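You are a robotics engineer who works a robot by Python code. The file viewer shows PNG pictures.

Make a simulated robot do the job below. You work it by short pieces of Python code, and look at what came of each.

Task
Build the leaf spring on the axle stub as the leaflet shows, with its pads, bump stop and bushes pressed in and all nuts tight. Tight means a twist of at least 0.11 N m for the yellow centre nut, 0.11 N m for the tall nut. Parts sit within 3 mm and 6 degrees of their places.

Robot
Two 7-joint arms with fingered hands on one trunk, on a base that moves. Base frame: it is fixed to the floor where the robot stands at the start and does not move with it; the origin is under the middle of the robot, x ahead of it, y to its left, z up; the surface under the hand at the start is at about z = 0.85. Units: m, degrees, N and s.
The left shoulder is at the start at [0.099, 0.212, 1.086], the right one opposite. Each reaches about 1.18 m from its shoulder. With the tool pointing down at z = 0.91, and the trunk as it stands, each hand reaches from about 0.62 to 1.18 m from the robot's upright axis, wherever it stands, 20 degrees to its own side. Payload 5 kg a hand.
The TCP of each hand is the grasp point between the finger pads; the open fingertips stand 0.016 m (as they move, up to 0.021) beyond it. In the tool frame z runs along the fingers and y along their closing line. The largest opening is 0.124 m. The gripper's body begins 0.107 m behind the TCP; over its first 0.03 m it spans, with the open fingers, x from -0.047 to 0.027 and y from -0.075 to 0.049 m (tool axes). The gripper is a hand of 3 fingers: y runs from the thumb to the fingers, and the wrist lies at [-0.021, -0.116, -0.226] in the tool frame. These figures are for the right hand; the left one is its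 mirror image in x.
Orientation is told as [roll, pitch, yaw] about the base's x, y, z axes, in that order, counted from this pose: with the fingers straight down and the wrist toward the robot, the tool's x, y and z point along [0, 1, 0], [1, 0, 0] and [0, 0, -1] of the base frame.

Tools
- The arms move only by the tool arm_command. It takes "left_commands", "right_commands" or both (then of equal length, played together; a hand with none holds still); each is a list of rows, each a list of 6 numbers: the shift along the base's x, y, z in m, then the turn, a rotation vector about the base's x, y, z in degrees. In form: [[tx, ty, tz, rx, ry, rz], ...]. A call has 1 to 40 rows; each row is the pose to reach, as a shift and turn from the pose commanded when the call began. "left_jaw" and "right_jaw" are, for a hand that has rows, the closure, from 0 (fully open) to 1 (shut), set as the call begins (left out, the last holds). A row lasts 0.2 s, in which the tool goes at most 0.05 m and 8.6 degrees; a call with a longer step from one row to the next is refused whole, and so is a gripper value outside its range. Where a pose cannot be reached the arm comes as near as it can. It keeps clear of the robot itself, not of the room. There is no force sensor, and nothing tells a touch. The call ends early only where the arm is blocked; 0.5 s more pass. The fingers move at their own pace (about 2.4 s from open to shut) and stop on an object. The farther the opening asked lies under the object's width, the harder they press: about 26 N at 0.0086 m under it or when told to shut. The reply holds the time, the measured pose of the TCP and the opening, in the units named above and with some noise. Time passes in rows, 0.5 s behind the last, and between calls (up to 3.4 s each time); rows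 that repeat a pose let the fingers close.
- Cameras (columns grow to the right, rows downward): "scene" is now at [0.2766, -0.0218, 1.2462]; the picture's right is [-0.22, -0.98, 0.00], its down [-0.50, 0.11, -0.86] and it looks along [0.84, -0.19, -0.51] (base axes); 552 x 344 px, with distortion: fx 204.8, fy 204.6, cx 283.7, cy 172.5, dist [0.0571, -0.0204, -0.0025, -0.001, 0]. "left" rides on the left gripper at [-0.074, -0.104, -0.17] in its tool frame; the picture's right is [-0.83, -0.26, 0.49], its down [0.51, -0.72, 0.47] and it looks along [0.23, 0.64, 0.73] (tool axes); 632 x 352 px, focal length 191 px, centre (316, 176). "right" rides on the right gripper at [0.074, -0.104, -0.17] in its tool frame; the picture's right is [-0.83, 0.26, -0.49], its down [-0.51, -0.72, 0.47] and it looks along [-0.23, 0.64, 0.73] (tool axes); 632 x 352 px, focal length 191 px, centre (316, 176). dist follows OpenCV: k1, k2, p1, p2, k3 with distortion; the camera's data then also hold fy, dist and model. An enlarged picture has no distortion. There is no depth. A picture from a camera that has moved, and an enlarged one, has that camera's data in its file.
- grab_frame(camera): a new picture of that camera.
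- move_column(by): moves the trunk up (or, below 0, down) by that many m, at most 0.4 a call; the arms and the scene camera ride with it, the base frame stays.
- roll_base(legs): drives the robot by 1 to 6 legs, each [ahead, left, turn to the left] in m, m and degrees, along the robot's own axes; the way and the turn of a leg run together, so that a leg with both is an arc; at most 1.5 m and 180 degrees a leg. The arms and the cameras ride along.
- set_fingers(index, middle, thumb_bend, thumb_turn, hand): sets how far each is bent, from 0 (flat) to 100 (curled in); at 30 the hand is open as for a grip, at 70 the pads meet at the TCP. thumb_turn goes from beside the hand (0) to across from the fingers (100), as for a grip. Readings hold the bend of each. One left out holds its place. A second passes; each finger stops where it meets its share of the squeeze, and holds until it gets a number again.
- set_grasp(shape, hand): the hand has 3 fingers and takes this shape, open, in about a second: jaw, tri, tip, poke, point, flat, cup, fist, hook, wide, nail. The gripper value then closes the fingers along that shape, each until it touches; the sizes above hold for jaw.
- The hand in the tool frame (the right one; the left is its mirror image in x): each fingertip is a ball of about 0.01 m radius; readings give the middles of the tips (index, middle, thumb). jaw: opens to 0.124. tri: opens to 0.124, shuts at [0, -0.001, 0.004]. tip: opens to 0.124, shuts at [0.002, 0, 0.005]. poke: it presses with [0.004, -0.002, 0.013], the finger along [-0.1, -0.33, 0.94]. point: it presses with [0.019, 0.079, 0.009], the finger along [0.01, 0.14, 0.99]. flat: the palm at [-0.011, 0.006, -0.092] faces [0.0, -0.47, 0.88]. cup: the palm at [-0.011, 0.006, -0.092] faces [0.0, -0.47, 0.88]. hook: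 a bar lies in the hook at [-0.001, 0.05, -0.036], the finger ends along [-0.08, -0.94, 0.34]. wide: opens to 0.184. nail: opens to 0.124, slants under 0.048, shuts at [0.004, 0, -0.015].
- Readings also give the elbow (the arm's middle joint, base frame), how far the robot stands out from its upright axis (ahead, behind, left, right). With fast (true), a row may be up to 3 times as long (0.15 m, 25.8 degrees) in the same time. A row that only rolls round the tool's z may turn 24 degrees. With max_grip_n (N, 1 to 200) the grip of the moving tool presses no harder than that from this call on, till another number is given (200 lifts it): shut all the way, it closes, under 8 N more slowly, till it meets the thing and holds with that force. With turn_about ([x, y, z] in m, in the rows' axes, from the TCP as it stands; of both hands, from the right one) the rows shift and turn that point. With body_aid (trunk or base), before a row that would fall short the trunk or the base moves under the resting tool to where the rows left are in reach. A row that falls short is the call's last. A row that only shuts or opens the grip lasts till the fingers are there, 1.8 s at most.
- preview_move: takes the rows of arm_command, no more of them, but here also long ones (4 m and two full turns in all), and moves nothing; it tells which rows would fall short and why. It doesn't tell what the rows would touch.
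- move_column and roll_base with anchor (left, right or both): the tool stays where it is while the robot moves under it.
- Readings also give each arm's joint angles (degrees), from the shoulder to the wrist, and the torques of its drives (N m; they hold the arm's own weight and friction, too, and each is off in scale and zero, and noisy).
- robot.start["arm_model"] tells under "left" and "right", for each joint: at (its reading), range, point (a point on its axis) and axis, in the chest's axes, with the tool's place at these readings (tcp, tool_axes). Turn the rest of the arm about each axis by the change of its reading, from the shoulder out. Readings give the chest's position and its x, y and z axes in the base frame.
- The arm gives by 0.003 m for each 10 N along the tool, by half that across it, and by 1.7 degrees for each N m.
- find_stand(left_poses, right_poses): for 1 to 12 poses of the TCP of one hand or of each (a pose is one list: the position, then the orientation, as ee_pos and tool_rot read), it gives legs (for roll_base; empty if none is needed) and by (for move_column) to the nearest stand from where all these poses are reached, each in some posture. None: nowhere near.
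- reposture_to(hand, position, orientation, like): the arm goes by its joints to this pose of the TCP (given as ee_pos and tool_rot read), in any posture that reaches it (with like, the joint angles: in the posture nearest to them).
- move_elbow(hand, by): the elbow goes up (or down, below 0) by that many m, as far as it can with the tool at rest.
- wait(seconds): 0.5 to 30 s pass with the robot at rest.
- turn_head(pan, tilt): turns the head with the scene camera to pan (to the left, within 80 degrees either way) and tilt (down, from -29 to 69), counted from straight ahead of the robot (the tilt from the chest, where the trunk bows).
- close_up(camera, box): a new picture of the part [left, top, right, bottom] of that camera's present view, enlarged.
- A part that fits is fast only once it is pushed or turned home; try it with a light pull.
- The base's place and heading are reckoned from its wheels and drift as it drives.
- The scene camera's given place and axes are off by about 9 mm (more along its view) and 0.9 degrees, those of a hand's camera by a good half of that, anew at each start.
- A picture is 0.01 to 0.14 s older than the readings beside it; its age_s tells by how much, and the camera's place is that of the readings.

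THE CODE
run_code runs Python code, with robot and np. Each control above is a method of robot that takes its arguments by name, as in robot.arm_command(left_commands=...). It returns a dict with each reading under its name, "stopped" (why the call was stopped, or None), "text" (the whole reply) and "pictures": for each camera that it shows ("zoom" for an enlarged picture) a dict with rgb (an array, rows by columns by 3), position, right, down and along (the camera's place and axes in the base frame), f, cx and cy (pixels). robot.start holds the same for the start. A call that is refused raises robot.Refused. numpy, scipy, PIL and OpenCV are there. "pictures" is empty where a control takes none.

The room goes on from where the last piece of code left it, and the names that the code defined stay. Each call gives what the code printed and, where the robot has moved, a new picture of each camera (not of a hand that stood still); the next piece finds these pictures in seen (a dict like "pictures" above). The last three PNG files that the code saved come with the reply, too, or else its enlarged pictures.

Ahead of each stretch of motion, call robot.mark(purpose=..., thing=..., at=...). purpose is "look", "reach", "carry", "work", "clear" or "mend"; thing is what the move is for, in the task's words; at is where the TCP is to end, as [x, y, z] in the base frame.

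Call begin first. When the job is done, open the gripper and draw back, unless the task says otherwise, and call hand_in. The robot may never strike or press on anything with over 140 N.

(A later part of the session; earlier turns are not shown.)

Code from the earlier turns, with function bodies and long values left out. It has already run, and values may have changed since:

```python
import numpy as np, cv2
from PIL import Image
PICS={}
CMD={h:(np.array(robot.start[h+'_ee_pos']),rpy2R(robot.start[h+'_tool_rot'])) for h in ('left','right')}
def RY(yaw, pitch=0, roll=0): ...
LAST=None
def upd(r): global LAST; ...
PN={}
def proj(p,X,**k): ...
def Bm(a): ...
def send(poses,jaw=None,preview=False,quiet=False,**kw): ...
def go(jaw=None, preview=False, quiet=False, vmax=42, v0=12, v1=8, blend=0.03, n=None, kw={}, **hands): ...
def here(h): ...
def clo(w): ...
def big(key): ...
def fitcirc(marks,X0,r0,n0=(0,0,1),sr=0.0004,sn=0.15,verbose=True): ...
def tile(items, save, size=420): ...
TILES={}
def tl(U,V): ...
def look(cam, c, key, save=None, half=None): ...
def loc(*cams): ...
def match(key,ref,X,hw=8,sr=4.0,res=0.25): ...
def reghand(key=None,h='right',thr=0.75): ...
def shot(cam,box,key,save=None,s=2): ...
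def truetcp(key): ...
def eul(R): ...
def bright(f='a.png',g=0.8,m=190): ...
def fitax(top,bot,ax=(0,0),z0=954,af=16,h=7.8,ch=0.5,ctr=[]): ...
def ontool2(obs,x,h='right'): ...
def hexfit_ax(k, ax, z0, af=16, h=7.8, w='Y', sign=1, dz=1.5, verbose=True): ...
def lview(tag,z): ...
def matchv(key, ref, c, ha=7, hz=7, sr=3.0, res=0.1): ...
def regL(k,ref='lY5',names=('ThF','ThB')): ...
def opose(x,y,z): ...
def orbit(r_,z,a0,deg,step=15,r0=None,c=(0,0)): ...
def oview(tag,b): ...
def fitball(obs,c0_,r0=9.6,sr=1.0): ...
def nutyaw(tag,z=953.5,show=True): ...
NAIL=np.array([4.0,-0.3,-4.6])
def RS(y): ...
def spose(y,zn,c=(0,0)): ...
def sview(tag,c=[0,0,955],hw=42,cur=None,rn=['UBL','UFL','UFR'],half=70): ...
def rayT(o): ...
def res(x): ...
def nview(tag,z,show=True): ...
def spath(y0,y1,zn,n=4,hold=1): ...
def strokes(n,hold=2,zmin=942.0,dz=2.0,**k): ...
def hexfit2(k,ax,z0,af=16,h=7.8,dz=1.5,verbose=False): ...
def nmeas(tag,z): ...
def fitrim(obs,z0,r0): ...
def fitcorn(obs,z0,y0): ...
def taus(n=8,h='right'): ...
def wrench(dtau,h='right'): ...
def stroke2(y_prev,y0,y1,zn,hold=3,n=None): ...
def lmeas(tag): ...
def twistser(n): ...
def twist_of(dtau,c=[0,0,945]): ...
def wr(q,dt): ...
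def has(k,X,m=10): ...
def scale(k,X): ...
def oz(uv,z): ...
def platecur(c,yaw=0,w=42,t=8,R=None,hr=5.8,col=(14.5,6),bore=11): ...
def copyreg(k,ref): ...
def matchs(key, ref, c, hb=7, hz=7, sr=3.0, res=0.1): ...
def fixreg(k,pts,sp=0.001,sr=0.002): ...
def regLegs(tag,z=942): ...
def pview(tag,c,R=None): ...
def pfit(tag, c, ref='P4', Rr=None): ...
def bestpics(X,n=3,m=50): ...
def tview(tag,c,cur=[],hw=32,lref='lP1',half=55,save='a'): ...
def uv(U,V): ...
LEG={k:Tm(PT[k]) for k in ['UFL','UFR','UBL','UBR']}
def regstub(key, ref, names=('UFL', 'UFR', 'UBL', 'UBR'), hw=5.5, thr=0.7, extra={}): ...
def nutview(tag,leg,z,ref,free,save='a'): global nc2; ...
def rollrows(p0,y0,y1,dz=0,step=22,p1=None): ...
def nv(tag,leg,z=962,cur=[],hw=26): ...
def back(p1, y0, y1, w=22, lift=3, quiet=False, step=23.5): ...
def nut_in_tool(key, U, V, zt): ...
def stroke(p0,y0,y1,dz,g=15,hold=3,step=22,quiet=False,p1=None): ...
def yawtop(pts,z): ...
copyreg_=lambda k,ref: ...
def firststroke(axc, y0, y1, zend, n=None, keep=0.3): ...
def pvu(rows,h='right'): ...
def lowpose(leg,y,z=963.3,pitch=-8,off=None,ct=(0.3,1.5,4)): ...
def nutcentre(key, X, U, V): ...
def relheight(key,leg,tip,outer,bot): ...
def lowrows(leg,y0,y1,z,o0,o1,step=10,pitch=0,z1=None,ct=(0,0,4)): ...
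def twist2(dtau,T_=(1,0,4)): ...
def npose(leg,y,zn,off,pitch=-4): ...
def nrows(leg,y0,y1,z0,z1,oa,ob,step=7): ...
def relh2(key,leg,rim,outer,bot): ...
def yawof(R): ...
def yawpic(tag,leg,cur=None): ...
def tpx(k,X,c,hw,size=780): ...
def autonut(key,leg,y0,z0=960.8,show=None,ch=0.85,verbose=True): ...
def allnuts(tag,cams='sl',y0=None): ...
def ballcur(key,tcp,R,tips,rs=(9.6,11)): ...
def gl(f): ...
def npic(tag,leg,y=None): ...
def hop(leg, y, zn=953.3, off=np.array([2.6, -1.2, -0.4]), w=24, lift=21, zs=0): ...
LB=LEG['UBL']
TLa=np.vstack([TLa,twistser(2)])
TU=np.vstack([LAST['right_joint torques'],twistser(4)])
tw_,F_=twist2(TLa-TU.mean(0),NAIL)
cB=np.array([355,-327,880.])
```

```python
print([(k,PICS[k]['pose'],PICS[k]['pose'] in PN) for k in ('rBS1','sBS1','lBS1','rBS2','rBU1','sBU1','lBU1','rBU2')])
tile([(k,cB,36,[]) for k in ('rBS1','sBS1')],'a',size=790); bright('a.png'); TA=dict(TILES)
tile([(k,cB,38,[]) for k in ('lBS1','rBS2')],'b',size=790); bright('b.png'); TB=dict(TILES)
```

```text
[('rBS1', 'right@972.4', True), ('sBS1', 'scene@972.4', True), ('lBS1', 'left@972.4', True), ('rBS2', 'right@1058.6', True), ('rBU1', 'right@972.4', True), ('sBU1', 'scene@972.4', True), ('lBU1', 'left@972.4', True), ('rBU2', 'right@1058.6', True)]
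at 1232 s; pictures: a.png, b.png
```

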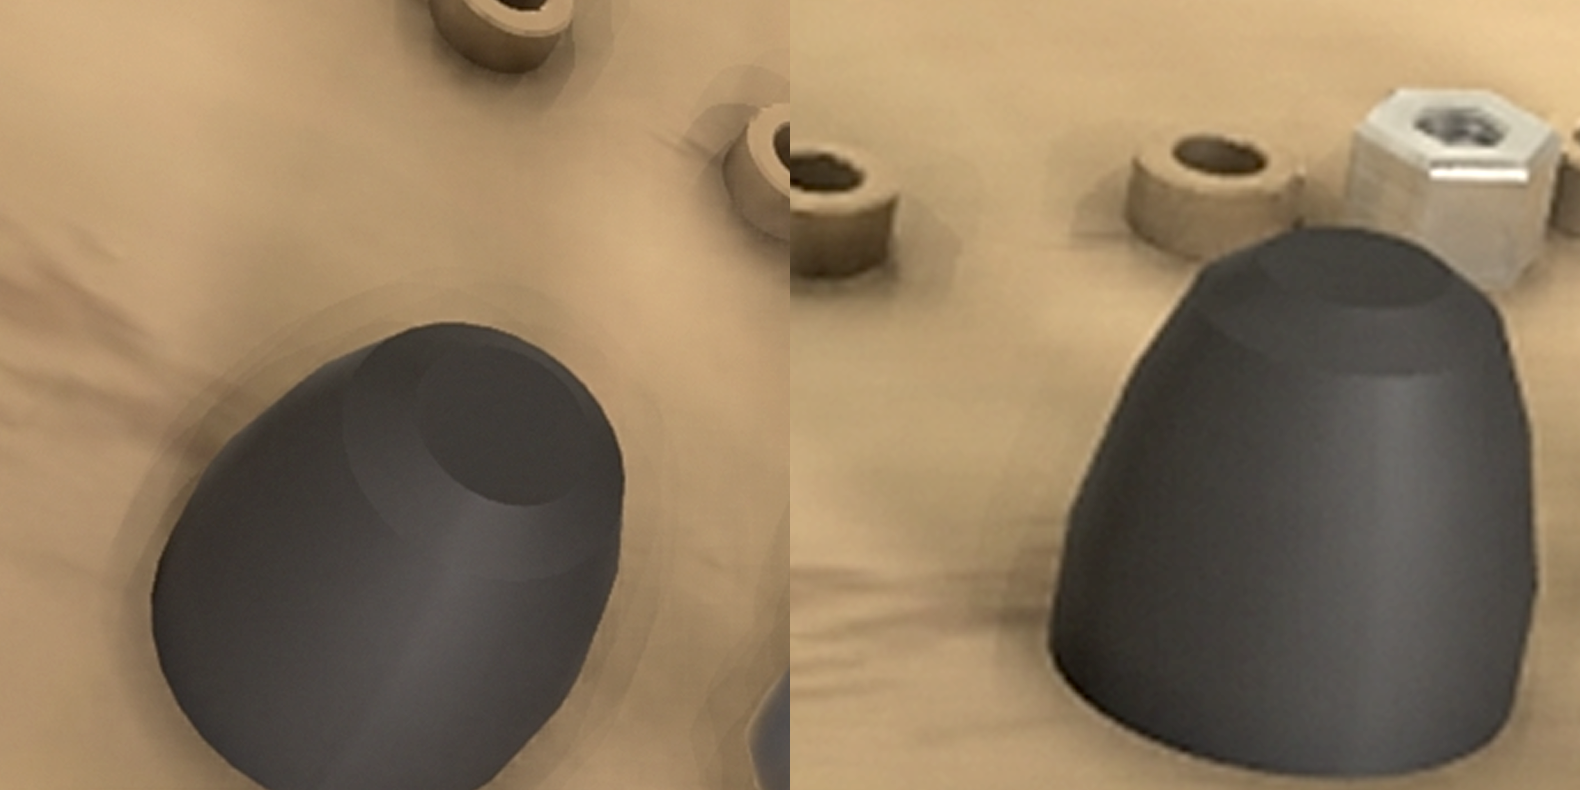

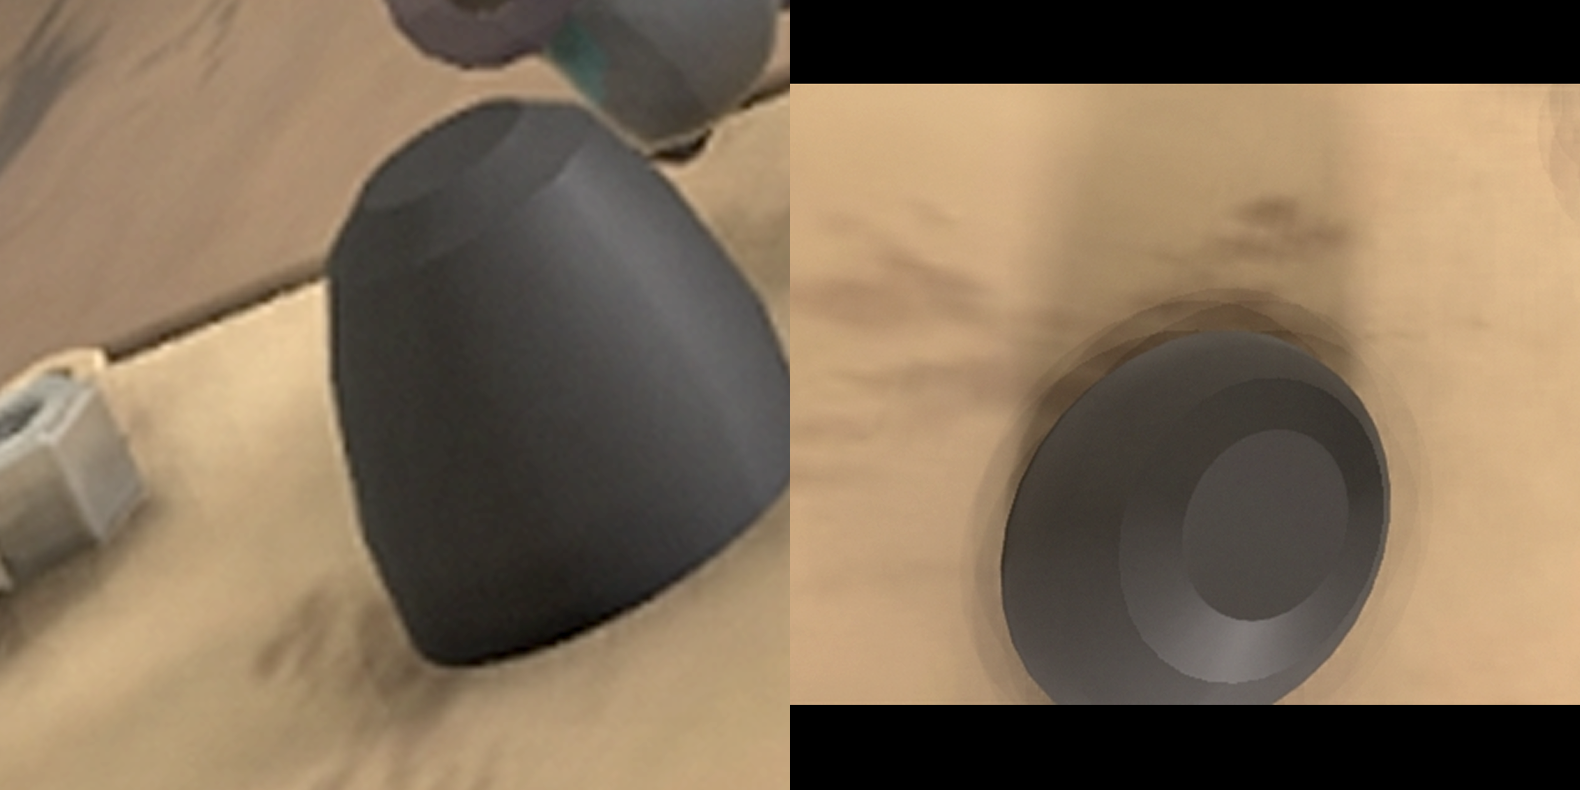

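```python
def marks(lst):
    out={}
    for TT,pts in lst:
        TILES.update(TT)
        for U_,V_ in pts:
            k,u,v=tl(U_,V_); out.setdefault(k,[]).append((u,v))
    return out
m1=marks([(TA,[(421,410),(440,462),(520,505),(580,475),(1257,258),(1300,292),(1380,307),(1445,292)]),(TB,[(366,204),(420,196),(490,150),(520,110),(1183,540),(1250,620),(1325,585),(1348,510),(1280,430),(1215,460)])])
cT1,_=fitcirc(m1,[353,-331,900],8,sr=0.003,sn=0.01)
m2=marks([(TA,[(344,420),(380,520),(520,581),(600,560),(1200,312),(1290,360),(1400,376),(1470,368)]),(TB,[(400,270),(490,230),(560,178),(586,145),(1120,560),(1150,645),(1230,683),(1330,635),(1383,510),(1280,378),(1170,435)])])
cT2,_=fitcirc(m2,[353,-331,895],13,sr=0.003,sn=0.01)
m3=marks([(TA,[(152,605),(180,705),(260,785),(1052,660),(1130,725),(1250,765),(1380,776),(1480,750),(1510,718)]),(TB,[(425,660),(470,666),(600,625),(700,565),(780,495)])])
cT3,_=fitcirc(m3,[353,-331,858],20,sr=0.003,sn=0.01)
```

```text
circle [ 344.1 -336.5  893. ] r 8.1 normal [ 0.133 -0.011  0.991] max res mm 2.97
circle [ 343.9 -335.5  893.2] r 12.9 normal [0.013 0.024 1.   ] max res mm 0.91
circle [ 345.1 -335.4  857.4] r 20.5 normal [0.013 0.006 1.   ] max res mm 0.88
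at 1232 s; pictures: none, as the robot has not moved
```

```python
cT1,_=fitcirc(m1,[344,-335.5,897],8,sr=0.003,sn=0.0005)
cT2,_=fitcirc(m2,[344,-335.5,893],13,sr=0.003,sn=0.0005)
cT3,_=fitcirc(m3,[344,-335.5,858],20,sr=0.003,sn=0.0005)
def rings(c,prof,R=np.eye(3),n=28):
    return [np.array([Bm(np.array(c)+R@[r_*np.cos(a),r_*np.sin(a),z_]) for a in np.linspace(0,2*np.pi,n,endpoint=False)]) for r_,z_ in prof]
BSP=[(20.5,0),(20.5,12),(17.5,25),(13,36),(8,40)]
cBS=np.array([344.5,-335.5,857.3])
tile([(k,cBS+[0,0,20],36,rings(cBS,BSP)) for k in ('rBS1','sBS1','lBS1','rBS2')],'a',size=400); bright('a.png')
```

```text
circle [ 344.2 -335.1  897.8] r 7.9 normal [0. 0. 1.] max res mm 1.18
circle [ 344.  -335.4  893.3] r 12.9 normal [0. 0. 1.] max res mm 0.74
circle [ 345.4 -335.3  857.4] r 20.6 normal [0. 0. 1.] max res mm 0.92
at 1232 s; pictures: a.png
```

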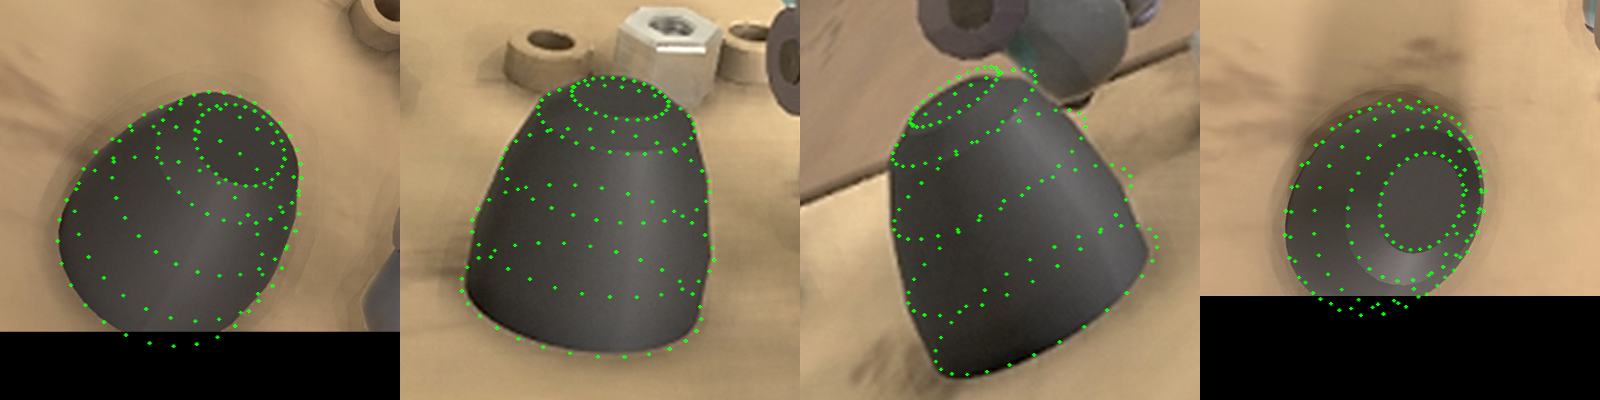

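```python
robot.mark(purpose='reach',thing='bump stop',at=list(Bm([343.5,-338.5,884])))
p,R=here('right')
go(right=[(p+[0,0,32],R),(np.array([85,-30,1005.]),RY(100,-2))],v0=8,v1=20,blend=0.015,quiet=True)
upd(robot.set_grasp(shape='tri',hand='right'))
Wp=[(np.array([300,-290,985.]),RY(92)),(np.array([343.5,-338.5,950.]),RY(90)),(np.array([343.5,-338.5,918.]),RY(90))]
go(right=Wp,preview=True)
go(right=Wp,jaw={'right':clo(56)},v0=20)
print(reghand())
tview('L1',cBS+[0,0,25],cur=rings(cBS,BSP),hw=45,half=70)
```

```text
14 rows: every row is in reach
right fingertips at the last pose, as now bent (base frame): [[0.865, -0.372, 0.915], [0.887, -0.384, 0.915], [0.821, -0.508, 0.917]]
clock 1237.8 stopped None
right T [ 342.8 -337.   917. ] rpy [ 0.   0.  90.2] w 0.0564 tri bend [52.0, 52.0, 52.0, 100.0] 
   tips [[0.0122, 0.0376, 0.0056], [-0.0119, 0.0371, 0.0049], [-0.0001, -0.0389, 0.0041]] 
   q [125.7, 36.2, -74.8, 47.2, 115.9, -92.6, -76.7] tau [45.44, 0.23, 12.71, 1.69, 1.14, 0.0, 0.14] elbow [-0.069 -0.489  1.076]
hand reg 3 pts, res 1.1 true TCP [ 343.9 -339.5  917.4] read [ 342.  -338.5  917.8] cmd [ 343.5 -338.5  918. ]
[ 343.8766 -339.4702  917.4424]
at 1238 s; pictures: scene, right, a.png
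```

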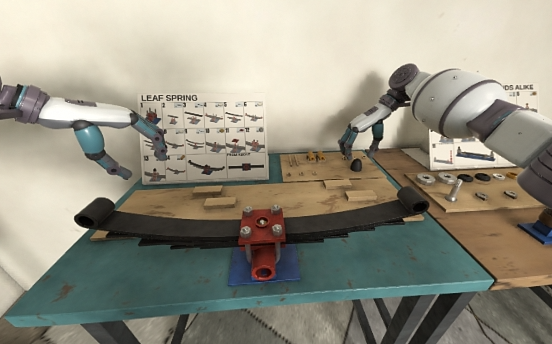

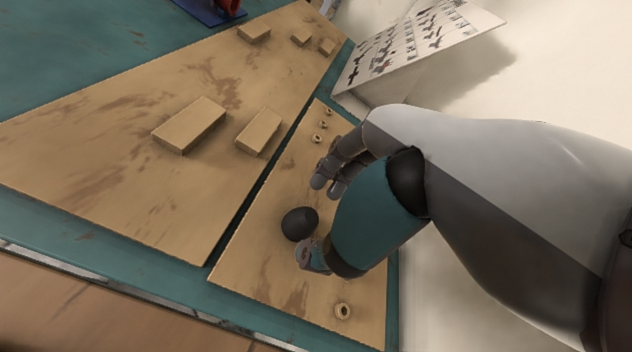

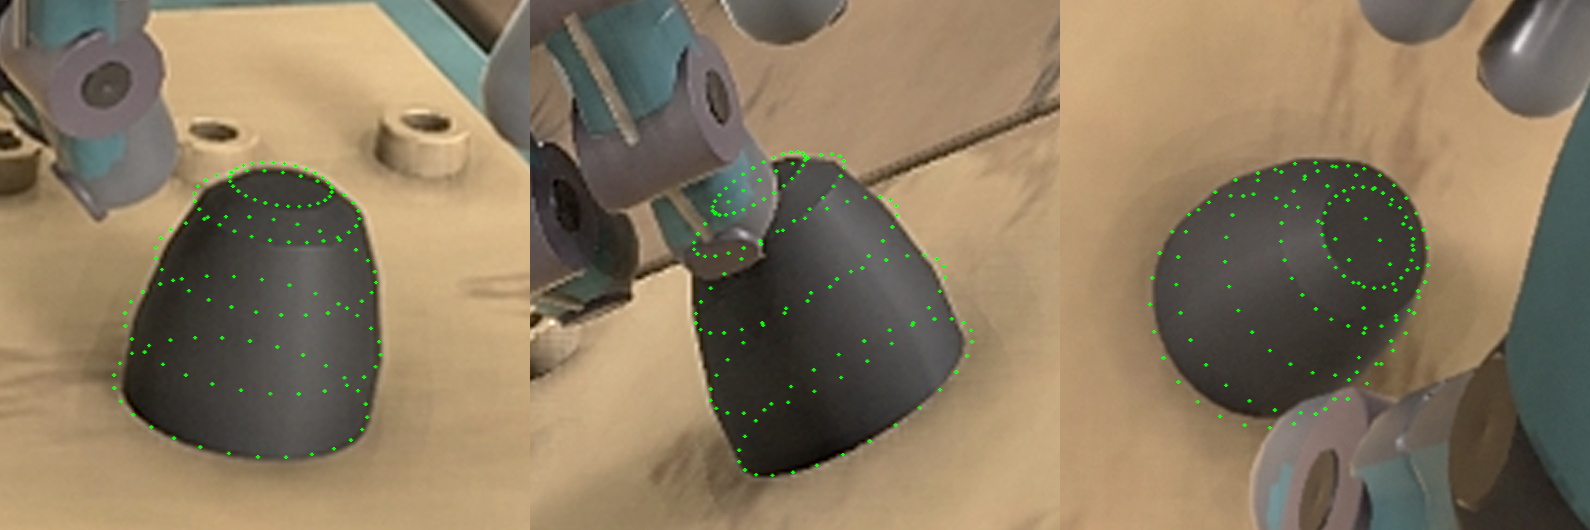

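```python
q=np.array([344.5,-335.9,884.5]); R=RY(90)
go(right=[(np.array([q[0],q[1],905.]),R),(q,R)],vmax=16,v0=8,v1=4,blend=0.004,jaw={'right':clo(50)},quiet=True)
send({'right':[(Bm(q),R)]*5},{'right':1.0},max_grip_n=10)
print(reghand())
tview('L2',cBS+[0,0,22],cur=rings(cBS,BSP),hw=45,half=70)
```

```text
clock 1241.4 stopped None
right T [ 344.9 -335.5  885.2] rpy [ 0.   0.  90.2] w 0.0276 tri bend [61.0, 63.0, 60.0, 100.0] 
   tips [[0.0133, 0.0233, 0.0052], [-0.0112, 0.0198, 0.0038], [0.0005, -0.0271, 0.004]] 
   q [123.7, 36.2, -75.9, 47.4, 116.2, -90.2, -78.1] tau [46.0, -0.36, 13.1, 1.63, 1.13, -0.11, 0.18] elbow [-0.072 -0.492  1.058]
hand reg 4 pts, res 1.1 true TCP [ 345.4 -337.5  883.4] read [ 343.4 -336.3  884. ] cmd [ 344.5 -335.9  884.5]
[ 345.3643 -337.5062  883.4096]
at 1241 s; pictures: scene, right, a.png
```

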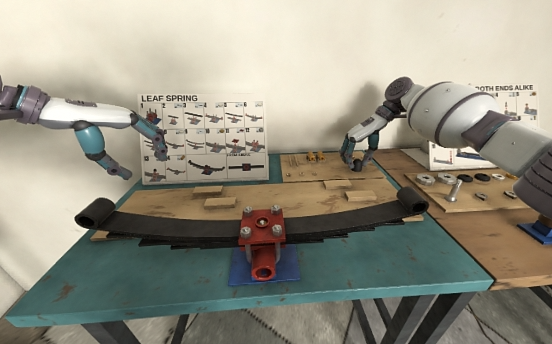

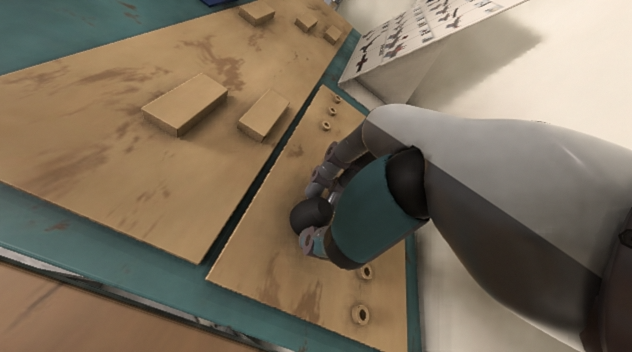

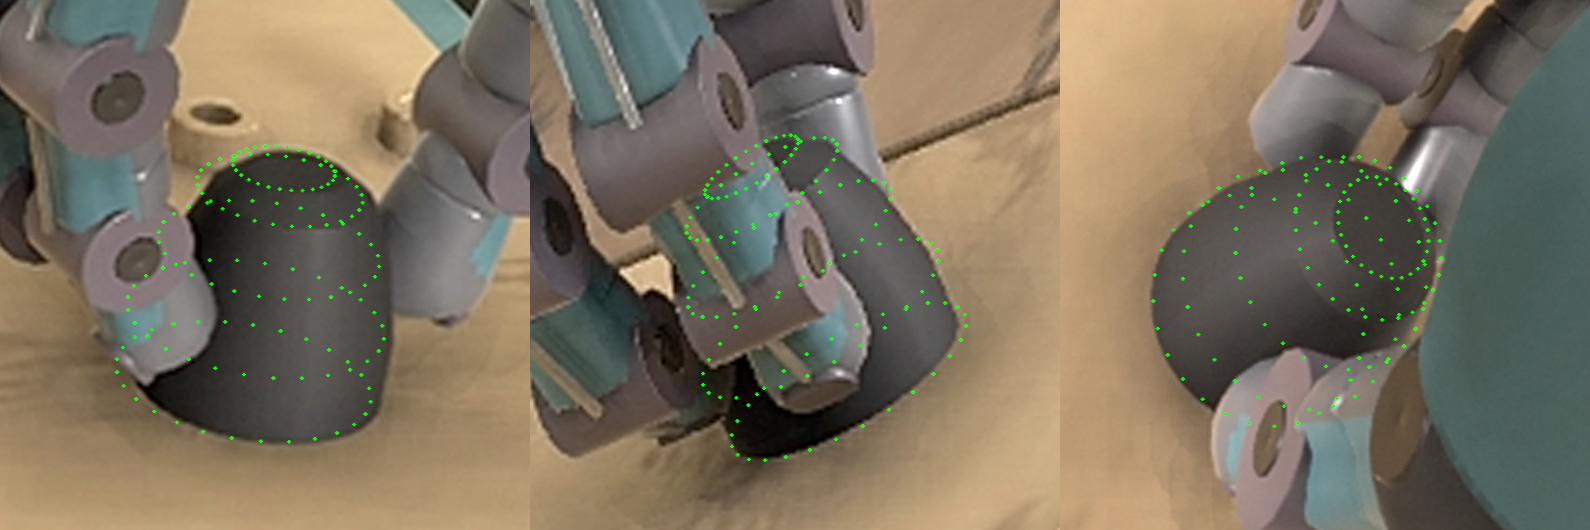

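```python
robot.mark(purpose='carry',thing='bump stop',at=list(Bm([-2.5,-0.5,976])))
send({'right':[(Bm(q+[0,0,z]),R) for z in (4,12,24,40)]})
tt=reghand()
cH=np.array([345,-336,857.3])+(tt-[345.4,-337.5,883.4])
tview('L3',cH+[0,0,18],cur=rings(cH,BSP),hw=42,half=70)
```

```text
clock 1242.7 stopped None
right T [ 344.6 -335.   924.2] rpy [-0.1  0.  90.2] w 0.0274 tri bend [61.0, 63.0, 60.0, 100.0] 
   tips [[0.0124, 0.0229, 0.0056], [-0.0112, 0.0198, 0.0038], [0.0005, -0.0271, 0.004]] 
   q [126.0, 35.6, -74.5, 46.6, 115.6, -92.8, -76.6] tau [46.0, -0.58, 12.46, 1.86, 1.09, -0.22, 0.13] elbow [-0.068 -0.487  1.079]
hand reg 4 pts, res 0.7 true TCP [ 345.9 -336.5  923.2] read [ 345.3 -334.5  923.9] cmd [ 344.5 -335.9  924.5]
at 1243 s; pictures: scene, right, a.png
```

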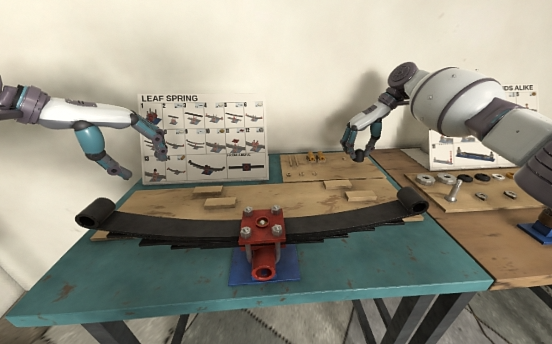

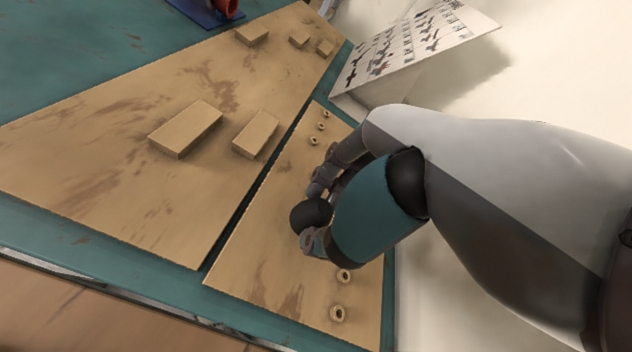

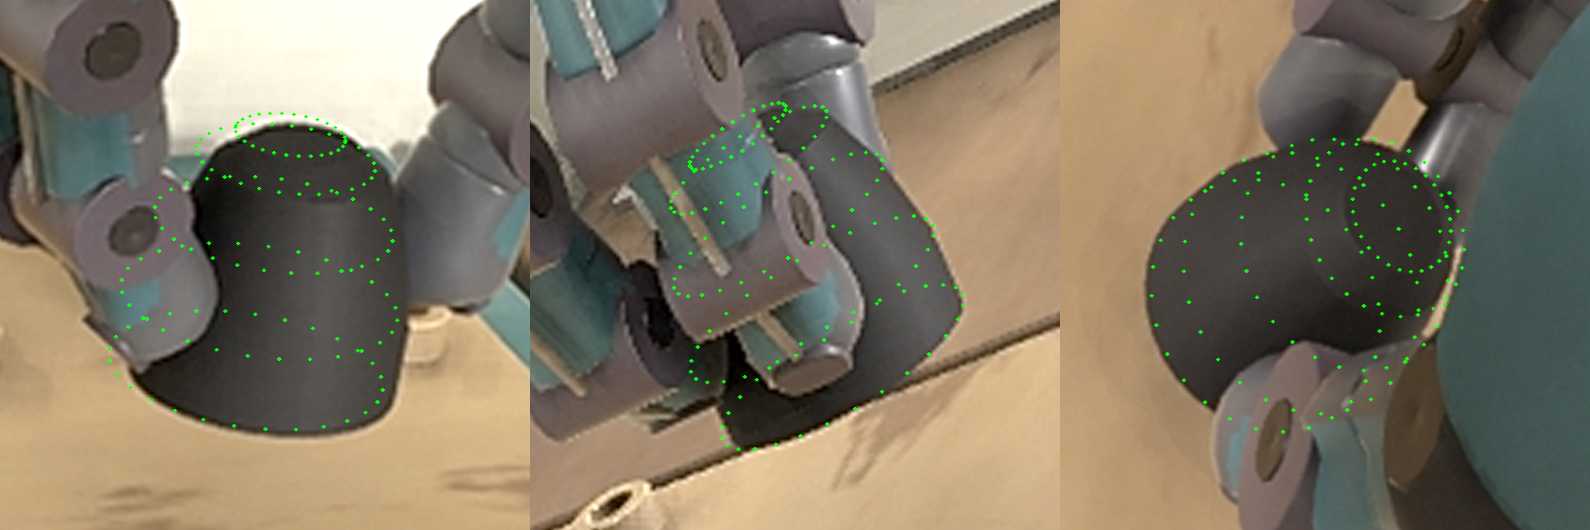

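```python
Wp=[(np.array([335,-326,975.]),R),(np.array([150,-150,1030.]),R),(np.array([-1.4,1.1,1025.]),R),(np.array([-1.4,1.1,987.]),R)]
go(right=Wp,v0=16,v1=5,blend=0.025)
c=np.array([0,0,965.])
look('right',[0,0,955],'rL4w',half=70); look('scene',c,'sL4',half=34); look('left',c,'lL4',half=44); copyreg('lL4','lF1z'); loc('scene')
LT=[Bm(LEG[n]) for n in LEG]
tile([('sL4',c,48,LT),('lL4',c,48,LT)],'a',size=790); bright('a.png'); TA=dict(TILES)
tile([('rL4w',c,55,LT)],'b',size=790); bright('b.png'); TB=dict(TILES)
```

```text
clock 1246.7 stopped None
right T [ -0.6   0.4 986.8] rpy [ 0.   0.  90.2] w 0.027 tri bend [61.0, 63.0, 60.0, 100.0] 
   tips [[0.0128, 0.0236, 0.005], [-0.0119, 0.0202, 0.0054], [0.0001, -0.0261, 0.003]] 
   q [132.8, 42.0, -78.0, 119.1, 109.7, -65.5, -13.0] tau [33.24, -1.98, 17.27, -3.75, 0.37, 1.33, 0.19] elbow [-0.101 -0.527  1.115]
autoreg [('scene', 18)]
at 1247 s; pictures: scene, right, a.png, b.png
```

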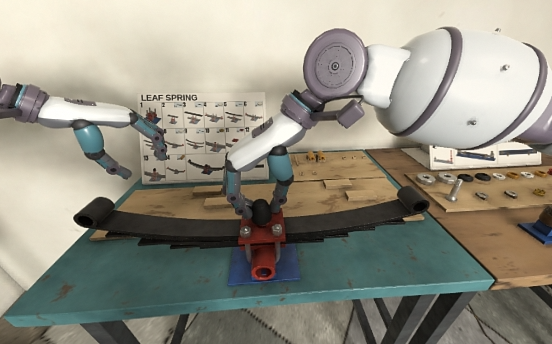

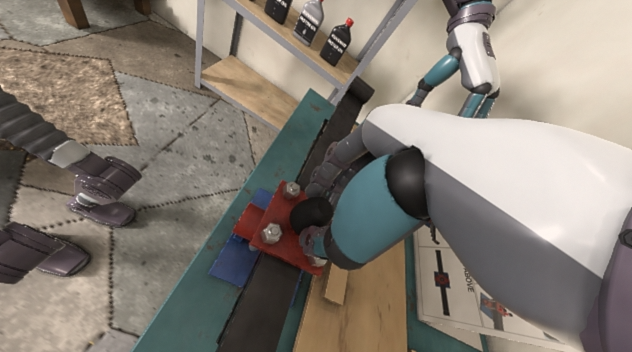

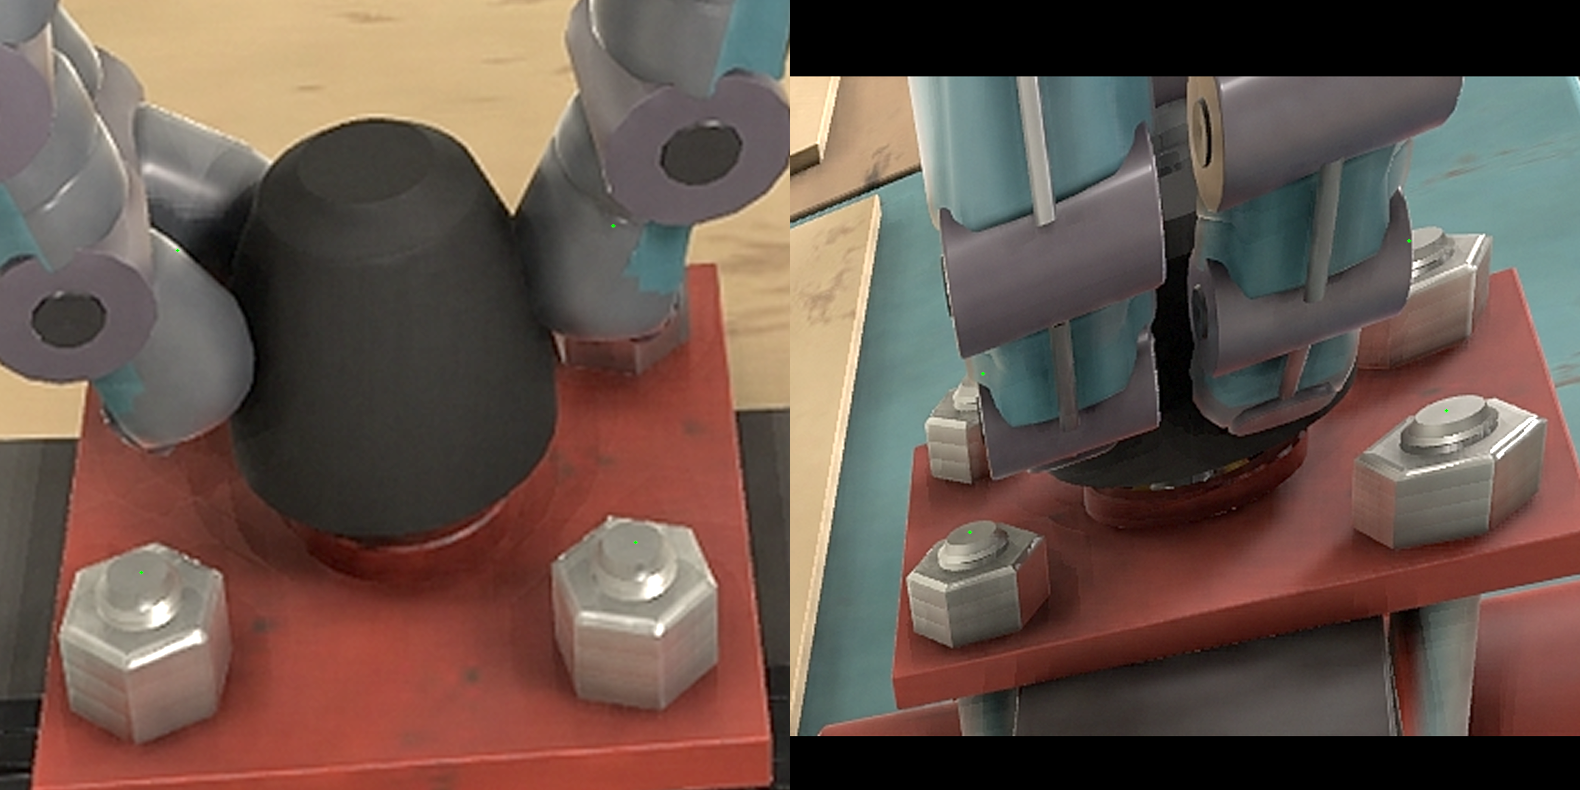

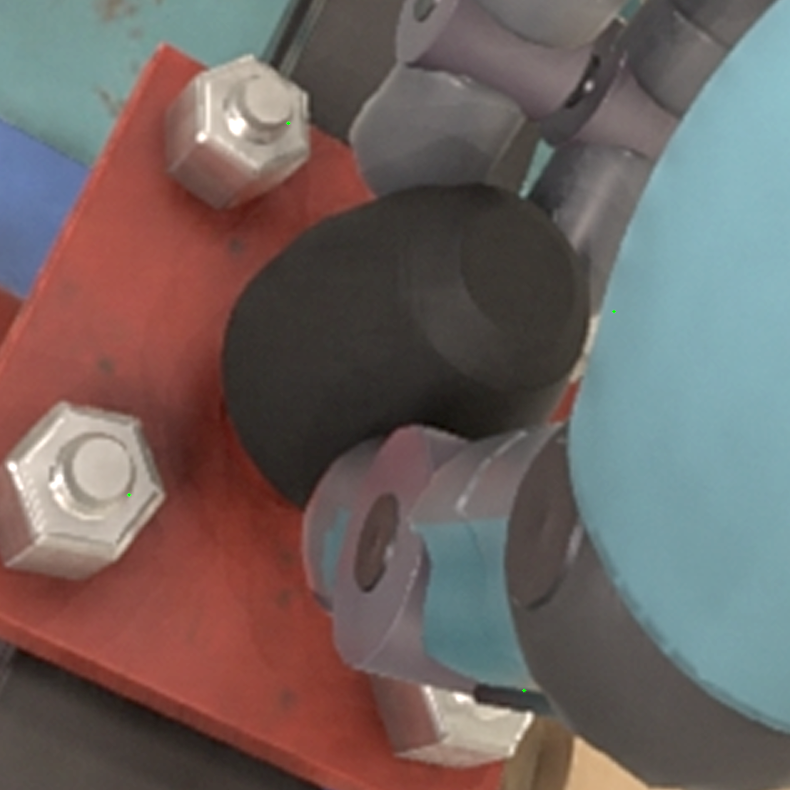

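```python
def regpts(key,TT,pts,sp=0.002,sr=0.002):
    TILES.update(TT); L_=[(np.array(X,float),np.array(tl(*u)[1:])) for X,u in pts]
    fixreg(key,L_,sp=sp,sr=sr); print(key,'res px',[round(float(np.linalg.norm(proj(key,Bm(X))-u)),1) for X,u in L_])
regpts('sL4',TA,[(LEG['UFL'],(136,576)),(LEG['UFR'],(632,544))])
regpts('lL4',TA,[(LEG['UFL'],(1451,411)),(LEG['UBL'],(975,532))],sp=0.001)
regpts('rL4w',TB,[(LEG['UFL'],(268,101)),(LEG['UFR'],(101,467))]); print('true TCP',truetcp('rL4w').round(1))
mb=marks([(TA,[(238,475),(290,515),(390,539),(470,519),(530,475),(1052,474),(1100,488),(1160,490),(1240,470),(1310,425)]),(TB,[(221,370),(235,430),(270,480),(232,320)])])
cb,_=fitcirc(mb,[0,0,960],20.3,sr=0.0005,sn=0.03)
mt=marks([(TA,[(298,170),(325,195),(365,202),(410,187),(432,155)]),(TB,[(460,265),(475,315),(520,347),(570,330)])])
ct,_=fitcirc(mt,[0,0,1000],8,sr=0.0005,sn=0.01)
m2=marks([(TA,[(262,215),(300,252),(370,264),(440,243),(478,200)]),(TB,[(411,290),(440,355),(510,390),(560,375)])])
c2,_=fitcirc(m2,[0,0,996],13,sr=0.0005,sn=0.01)
```

```text
sL4 res px [0.3, 0.3]
lL4 res px [0.2, 0.3]
rL4w res px [0.8, 0.7]
true TCP [  1.8  -0.9 987.3]
circle [  0.   -0.1 960.6] r 19.5 normal [0.004 0.025 1.   ] max res mm 0.94
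circle [   1.1    0.5 1000.9] r 8.0 normal [ 0.002 -0.004  1.   ] max res mm 0.45
circle [ -0.2   0.5 997.1] r 12.6 normal [-0.002  0.001  1.   ] max res mm 0.76
at 1247 s; pictures: none, as the robot has not moved
```

```python
p,R=here('right'); q=p+[-0.4,0.7,0]
send({'right':[(Bm(q+[0,0,-z]),R) for z in (2,5,7.5,9.5,11)]})
def bsview(tag,zb):
    c=np.array([0,0,962.])
    look('scene',c,'s'+tag,half=34); look('left',c,'l'+tag,half=44); copyreg('l'+tag,'lL4'); loc('scene')
    pts=[(LEG[n],np.array(m[0])) for n in ('UFL','UFR') for m in [match('s'+tag,'sL4',Bm(LEG[n]),hw=7)] if m and m[1]>0.7]
    if pts: fixreg('s'+tag,pts,sp=0.002,sr=0.002)
    pts=[(LEG[n],np.array(m[0])) for n in ('UFL','UBL') for m in [match('l'+tag,'lL4',Bm(LEG[n]),hw=7)] if m and m[1]>0.7]
    if pts: fixreg('l'+tag,pts,sp=0.001,sr=0.002)
    cur=rings([-0.3,0.8,zb],[(19.8,0),(12.8,36),(8,40)])
    tile([('s'+tag,c,42,cur),('l'+tag,c,42,cur)],'a',size=790); bright('a.png')
bsview('L5',948.2)
```

```text
clock 1247.9 stopped None
right T [ -4.1   3.2 979.8] rpy [-0.2  0.  90.2] w 0.0278 tri bend [60.0, 64.0, 60.0, 100.0] 
   tips [[0.0128, 0.0236, 0.005], [-0.0138, 0.0203, 0.0037], [0.001, -0.0267, 0.0026]] 
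   q [132.1, 41.9, -78.3, 119.7, 108.6, -64.9, -12.6] tau [28.91, -2.4, 12.24, -2.77, 0.2, 0.32, 0.12] elbow [-0.1   -0.529  1.113]
autoreg [('scene', 19)]
at 1248 s; pictures: scene, right, a.png
```

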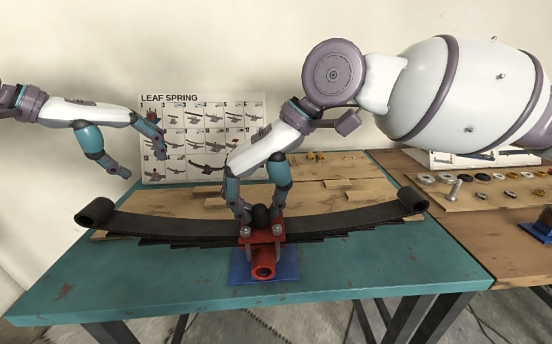

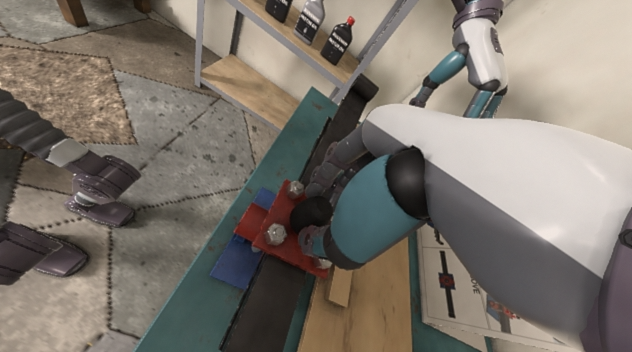

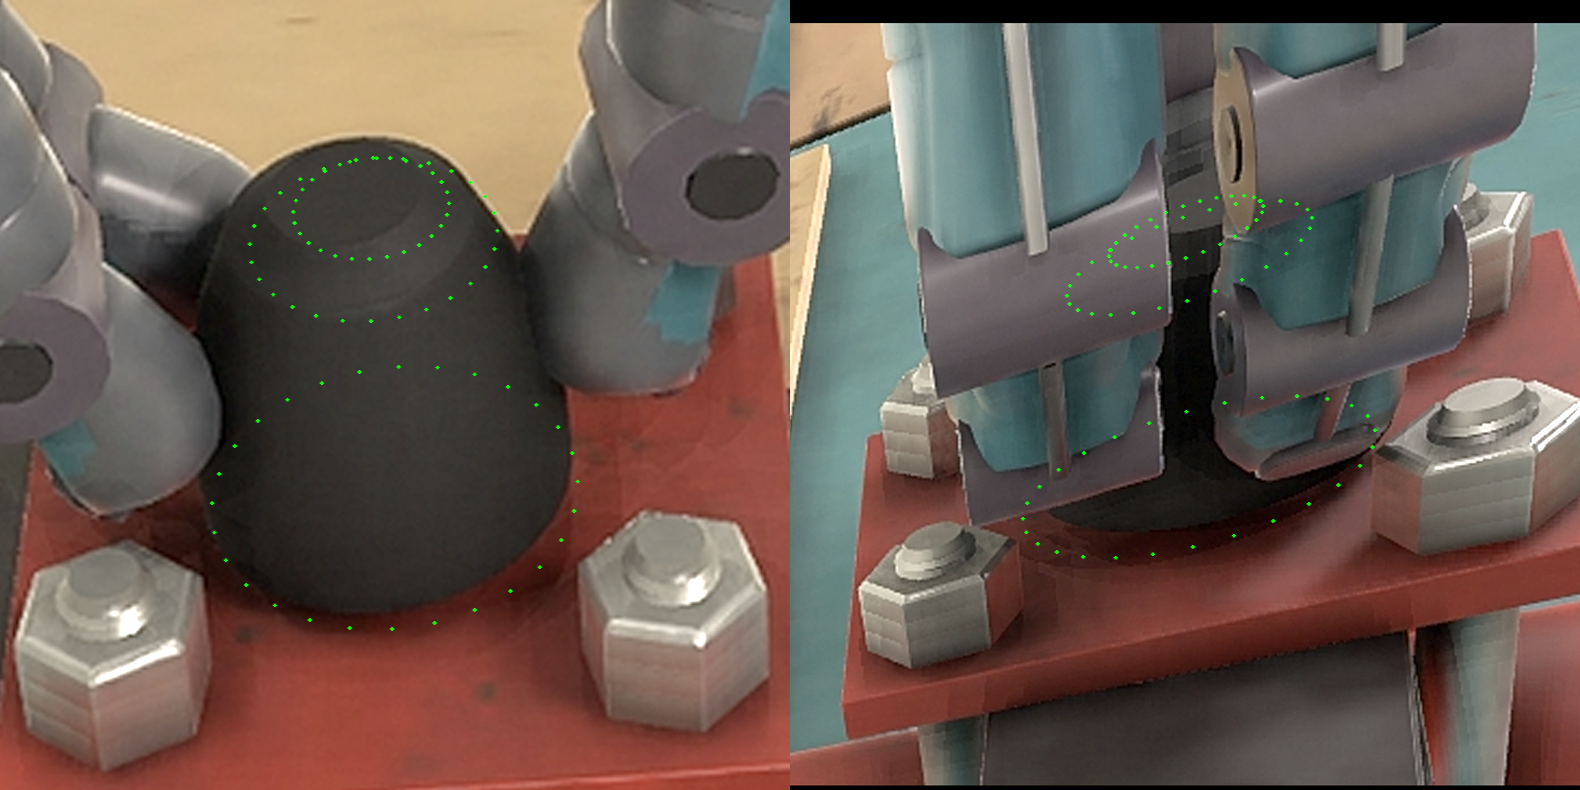

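```python
TA=dict(TILES)
look('right',[0,0,955],'rL5w',half=70); regstub('rL5w','rL4w',names=('UFL','UFR'))
c=np.array([0,0,965.]); tile([('rL5w',c,45,rings([-0.3,0.8,951.5],[(19.8,0),(12.8,36),(8,40)]))],'b',size=790); bright('b.png'); TB=dict(TILES)
```

```text
regstub 2 res [0.0, 0.0] true TCP [ -0.6   1.3 979.3] cmd [ -1.8   1.8 976. ]
at 1248 s; pictures: b.png
```

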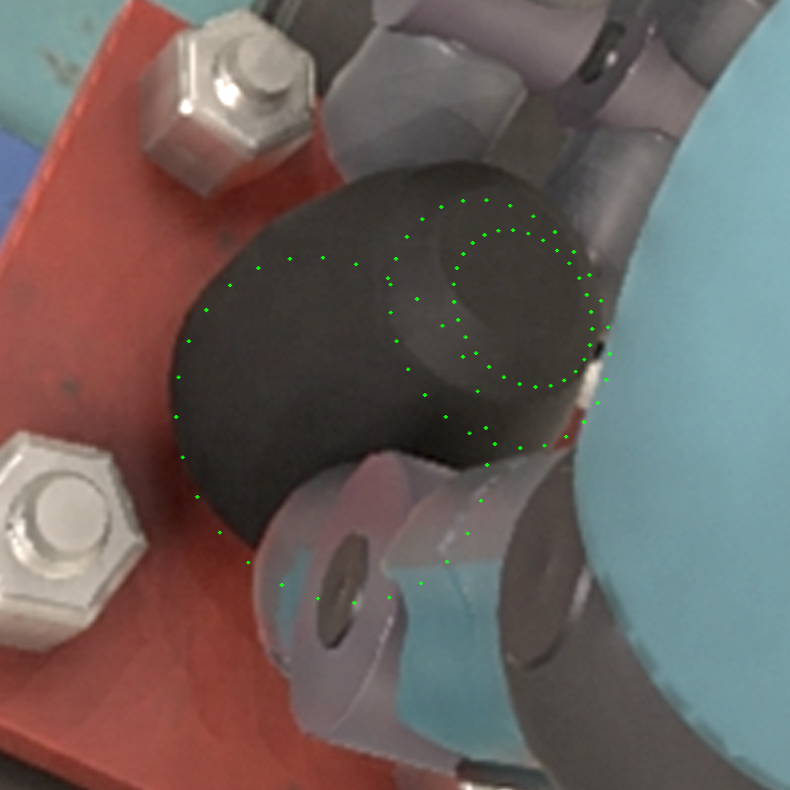

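```python
mb=marks([(TA,[(205,520),(250,582),(350,611),(460,593),(540,545),(1062,520),(1130,531),(1220,521),(1300,495),(1365,455)]),(TB,[(170,390),(190,480),(250,545),(185,310)])])
cb,nb_=fitcirc(mb,[0,0,951],19.7,sr=0.0004,sn=0.1)
mt=marks([(TA,[(268,205),(295,232),(345,241),(395,223),(416,190)]),(TB,[(438,240),(455,300),(510,345)])])
ct,_=fitcirc(mt,[0,0,991],8,sr=0.0003,sn=0.02)
m2=marks([(TA,[(228,250),(270,297),(340,308),(420,282),(460,235)]),(TB,[(386,280),(420,355),(500,392)])])
c2,_=fitcirc(m2,[0,0,987],12.7,sr=0.0003,sn=0.02)
```

```text
circle [ -2.4   1.4 953. ] r 19.7 normal [-0.018  0.052  0.998] max res mm 0.63
circle [ -3.7   3.  993.5] r 7.9 normal [ 0.006 -0.007  1.   ] max res mm 0.71
circle [ -3.9   3.5 988.9] r 12.0 normal [-0.004  0.007  1.   ] max res mm 0.29
at 1248 s; pictures: none, as the robot has not moved
```

```python
cC=np.array([-0.3,0.8,954.3]); out=[]
for k in list(PICS.keys()):
    P1_=PICS[k]
    if '@' not in P1_['pose'] or float(P1_['pose'].split('@')[1])<1040 or float(P1_['pose'].split('@')[1])>1236: continue
    try: u=np.array([proj(k,Bm(cC+[dx,dy,0])) for dx,dy in ((15,0),(-15,0),(0,15),(0,-15))])
    except Exception: continue
    Hh,Ww=np.array(P1_['rgb'].shape[:2])*P1_['s']
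    if (u>5).all() and (u[:,0]<Ww-5).all() and (u[:,1]<Hh-5).all(): out.append((k,round(float(np.linalg.norm(u[0]-u[1])/30),1),P1_['pose'] in PN))
print(out)
```

```text
[('sF2', 6.2, True), ('sD6', 6.2, True), ('auto_scene_1040.6', 2.3, True), ('rD6w', 5.4, True), ('rF1w', 4.6, True), ('auto_scene_1073.5', 2.3, True), ('rF2', 10.2, True), ('auto_scene_1074.6', 2.3, True), ('rF2w', 4.7, True), ('rF3w', 4.4, True), ('lF3z', 14.5, True), ('auto_scene_1077.0', 2.3, True), ('sF4', 6.2, True), ('auto_scene_1084.7', 2.3, True), ('sF5', 6.2, True), ('rF5', 7.8, False), ('auto_scene_1123.5', 2.3, True), ('sF6', 6.1, True), ('rF6', 7.0, False), ('auto_scene_1132.6', 2.2, True), ('auto_scene_1134.9', 2.3, True), ('rF7w', 3.7, False), ('auto_scene_1138.3', 2.3, True), ('auto_scene_1139.3', 2.3, True), ('auto_scene_1143.4', 2.3, True), ('rF11', 10.4, False), ('auto_scene_1148.9', 2.3, True), ('rF11w', 3.3, False), ('auto_scene_1152.2', 2.3, True), ('auto_scene_1157.4', 2.3, True), ('auto_scene_1159.8', 2.3, True), ('rH1w', 7.4, False), ('sH1', 5.2, True), ('rH1', 9.3, False), ('auto_scene_1163.4', 2.3, True), ('rH2', 9.9, False), ('sH2', 6.9, True), ('auto_scene_1168.7', 2.3, True), ('rH3', 10.0, False), ('sH3', 6.8, True), ('auto_scene_1174.7', 2.3, True), ('sH4', 6.8, True), ('auto_scene_1177.1', 2.3, True), ('sH5', 6.8, True), ('auto_scene_1181.0', 2.3, True), ('sH6', 6.8, True), ('auto_scene_1185.2', 2.3, True), ('rI1w', 7.8, False), ('auto_scene_1187.7', 2.3, True), ('auto_scene_1192.3', 2.3, True), ('auto_scene_1197.5', 2.3, True), ('sJ1', 6.9, True), ('auto_scene_1199.3', 2.3, True), ('rJ2', 8.2, False), ('sJ2', 6.9, True), ('auto_scene_1204.4', 2.3, True), ('sK1', 6.8, True), ('auto_scene_1211.4', 2.3, True), ('sK2', 6.8, True), ('auto_scene_1216.7', 2.3, True), ('rK3w', 8.8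, False), ('sK3', 6.8, True), ('auto_scene_1222.4', 2.3, True), ('sK4', 6.8, True), ('auto_scene_1226.8', 2.3, True), ('sK5', 6.8, True), ('auto_scene_1231.5', 2.3, True)]
at 1248 s; pictures: none, as the robot has not moved
```

```python
cur=rings([-0.3,0.8,954.3],[(14.5,0),(11,0)],n=24)+[Bm(LEG[n]) for n in LEG]
tile([('rF1w',cC,20,cur),('rD6w',cC,20,cur),('rF3w',cC,20,cur)],'a',size=530); bright('a.png'); TA=dict(TILES)
tile([('rK3w',cC,22,[]),('rI1w',cC,22,[]),('rF2',cC,22,[])],'b',size=530); bright('b.png')
```

```text
at 1248 s; pictures: a.png, b.png
```

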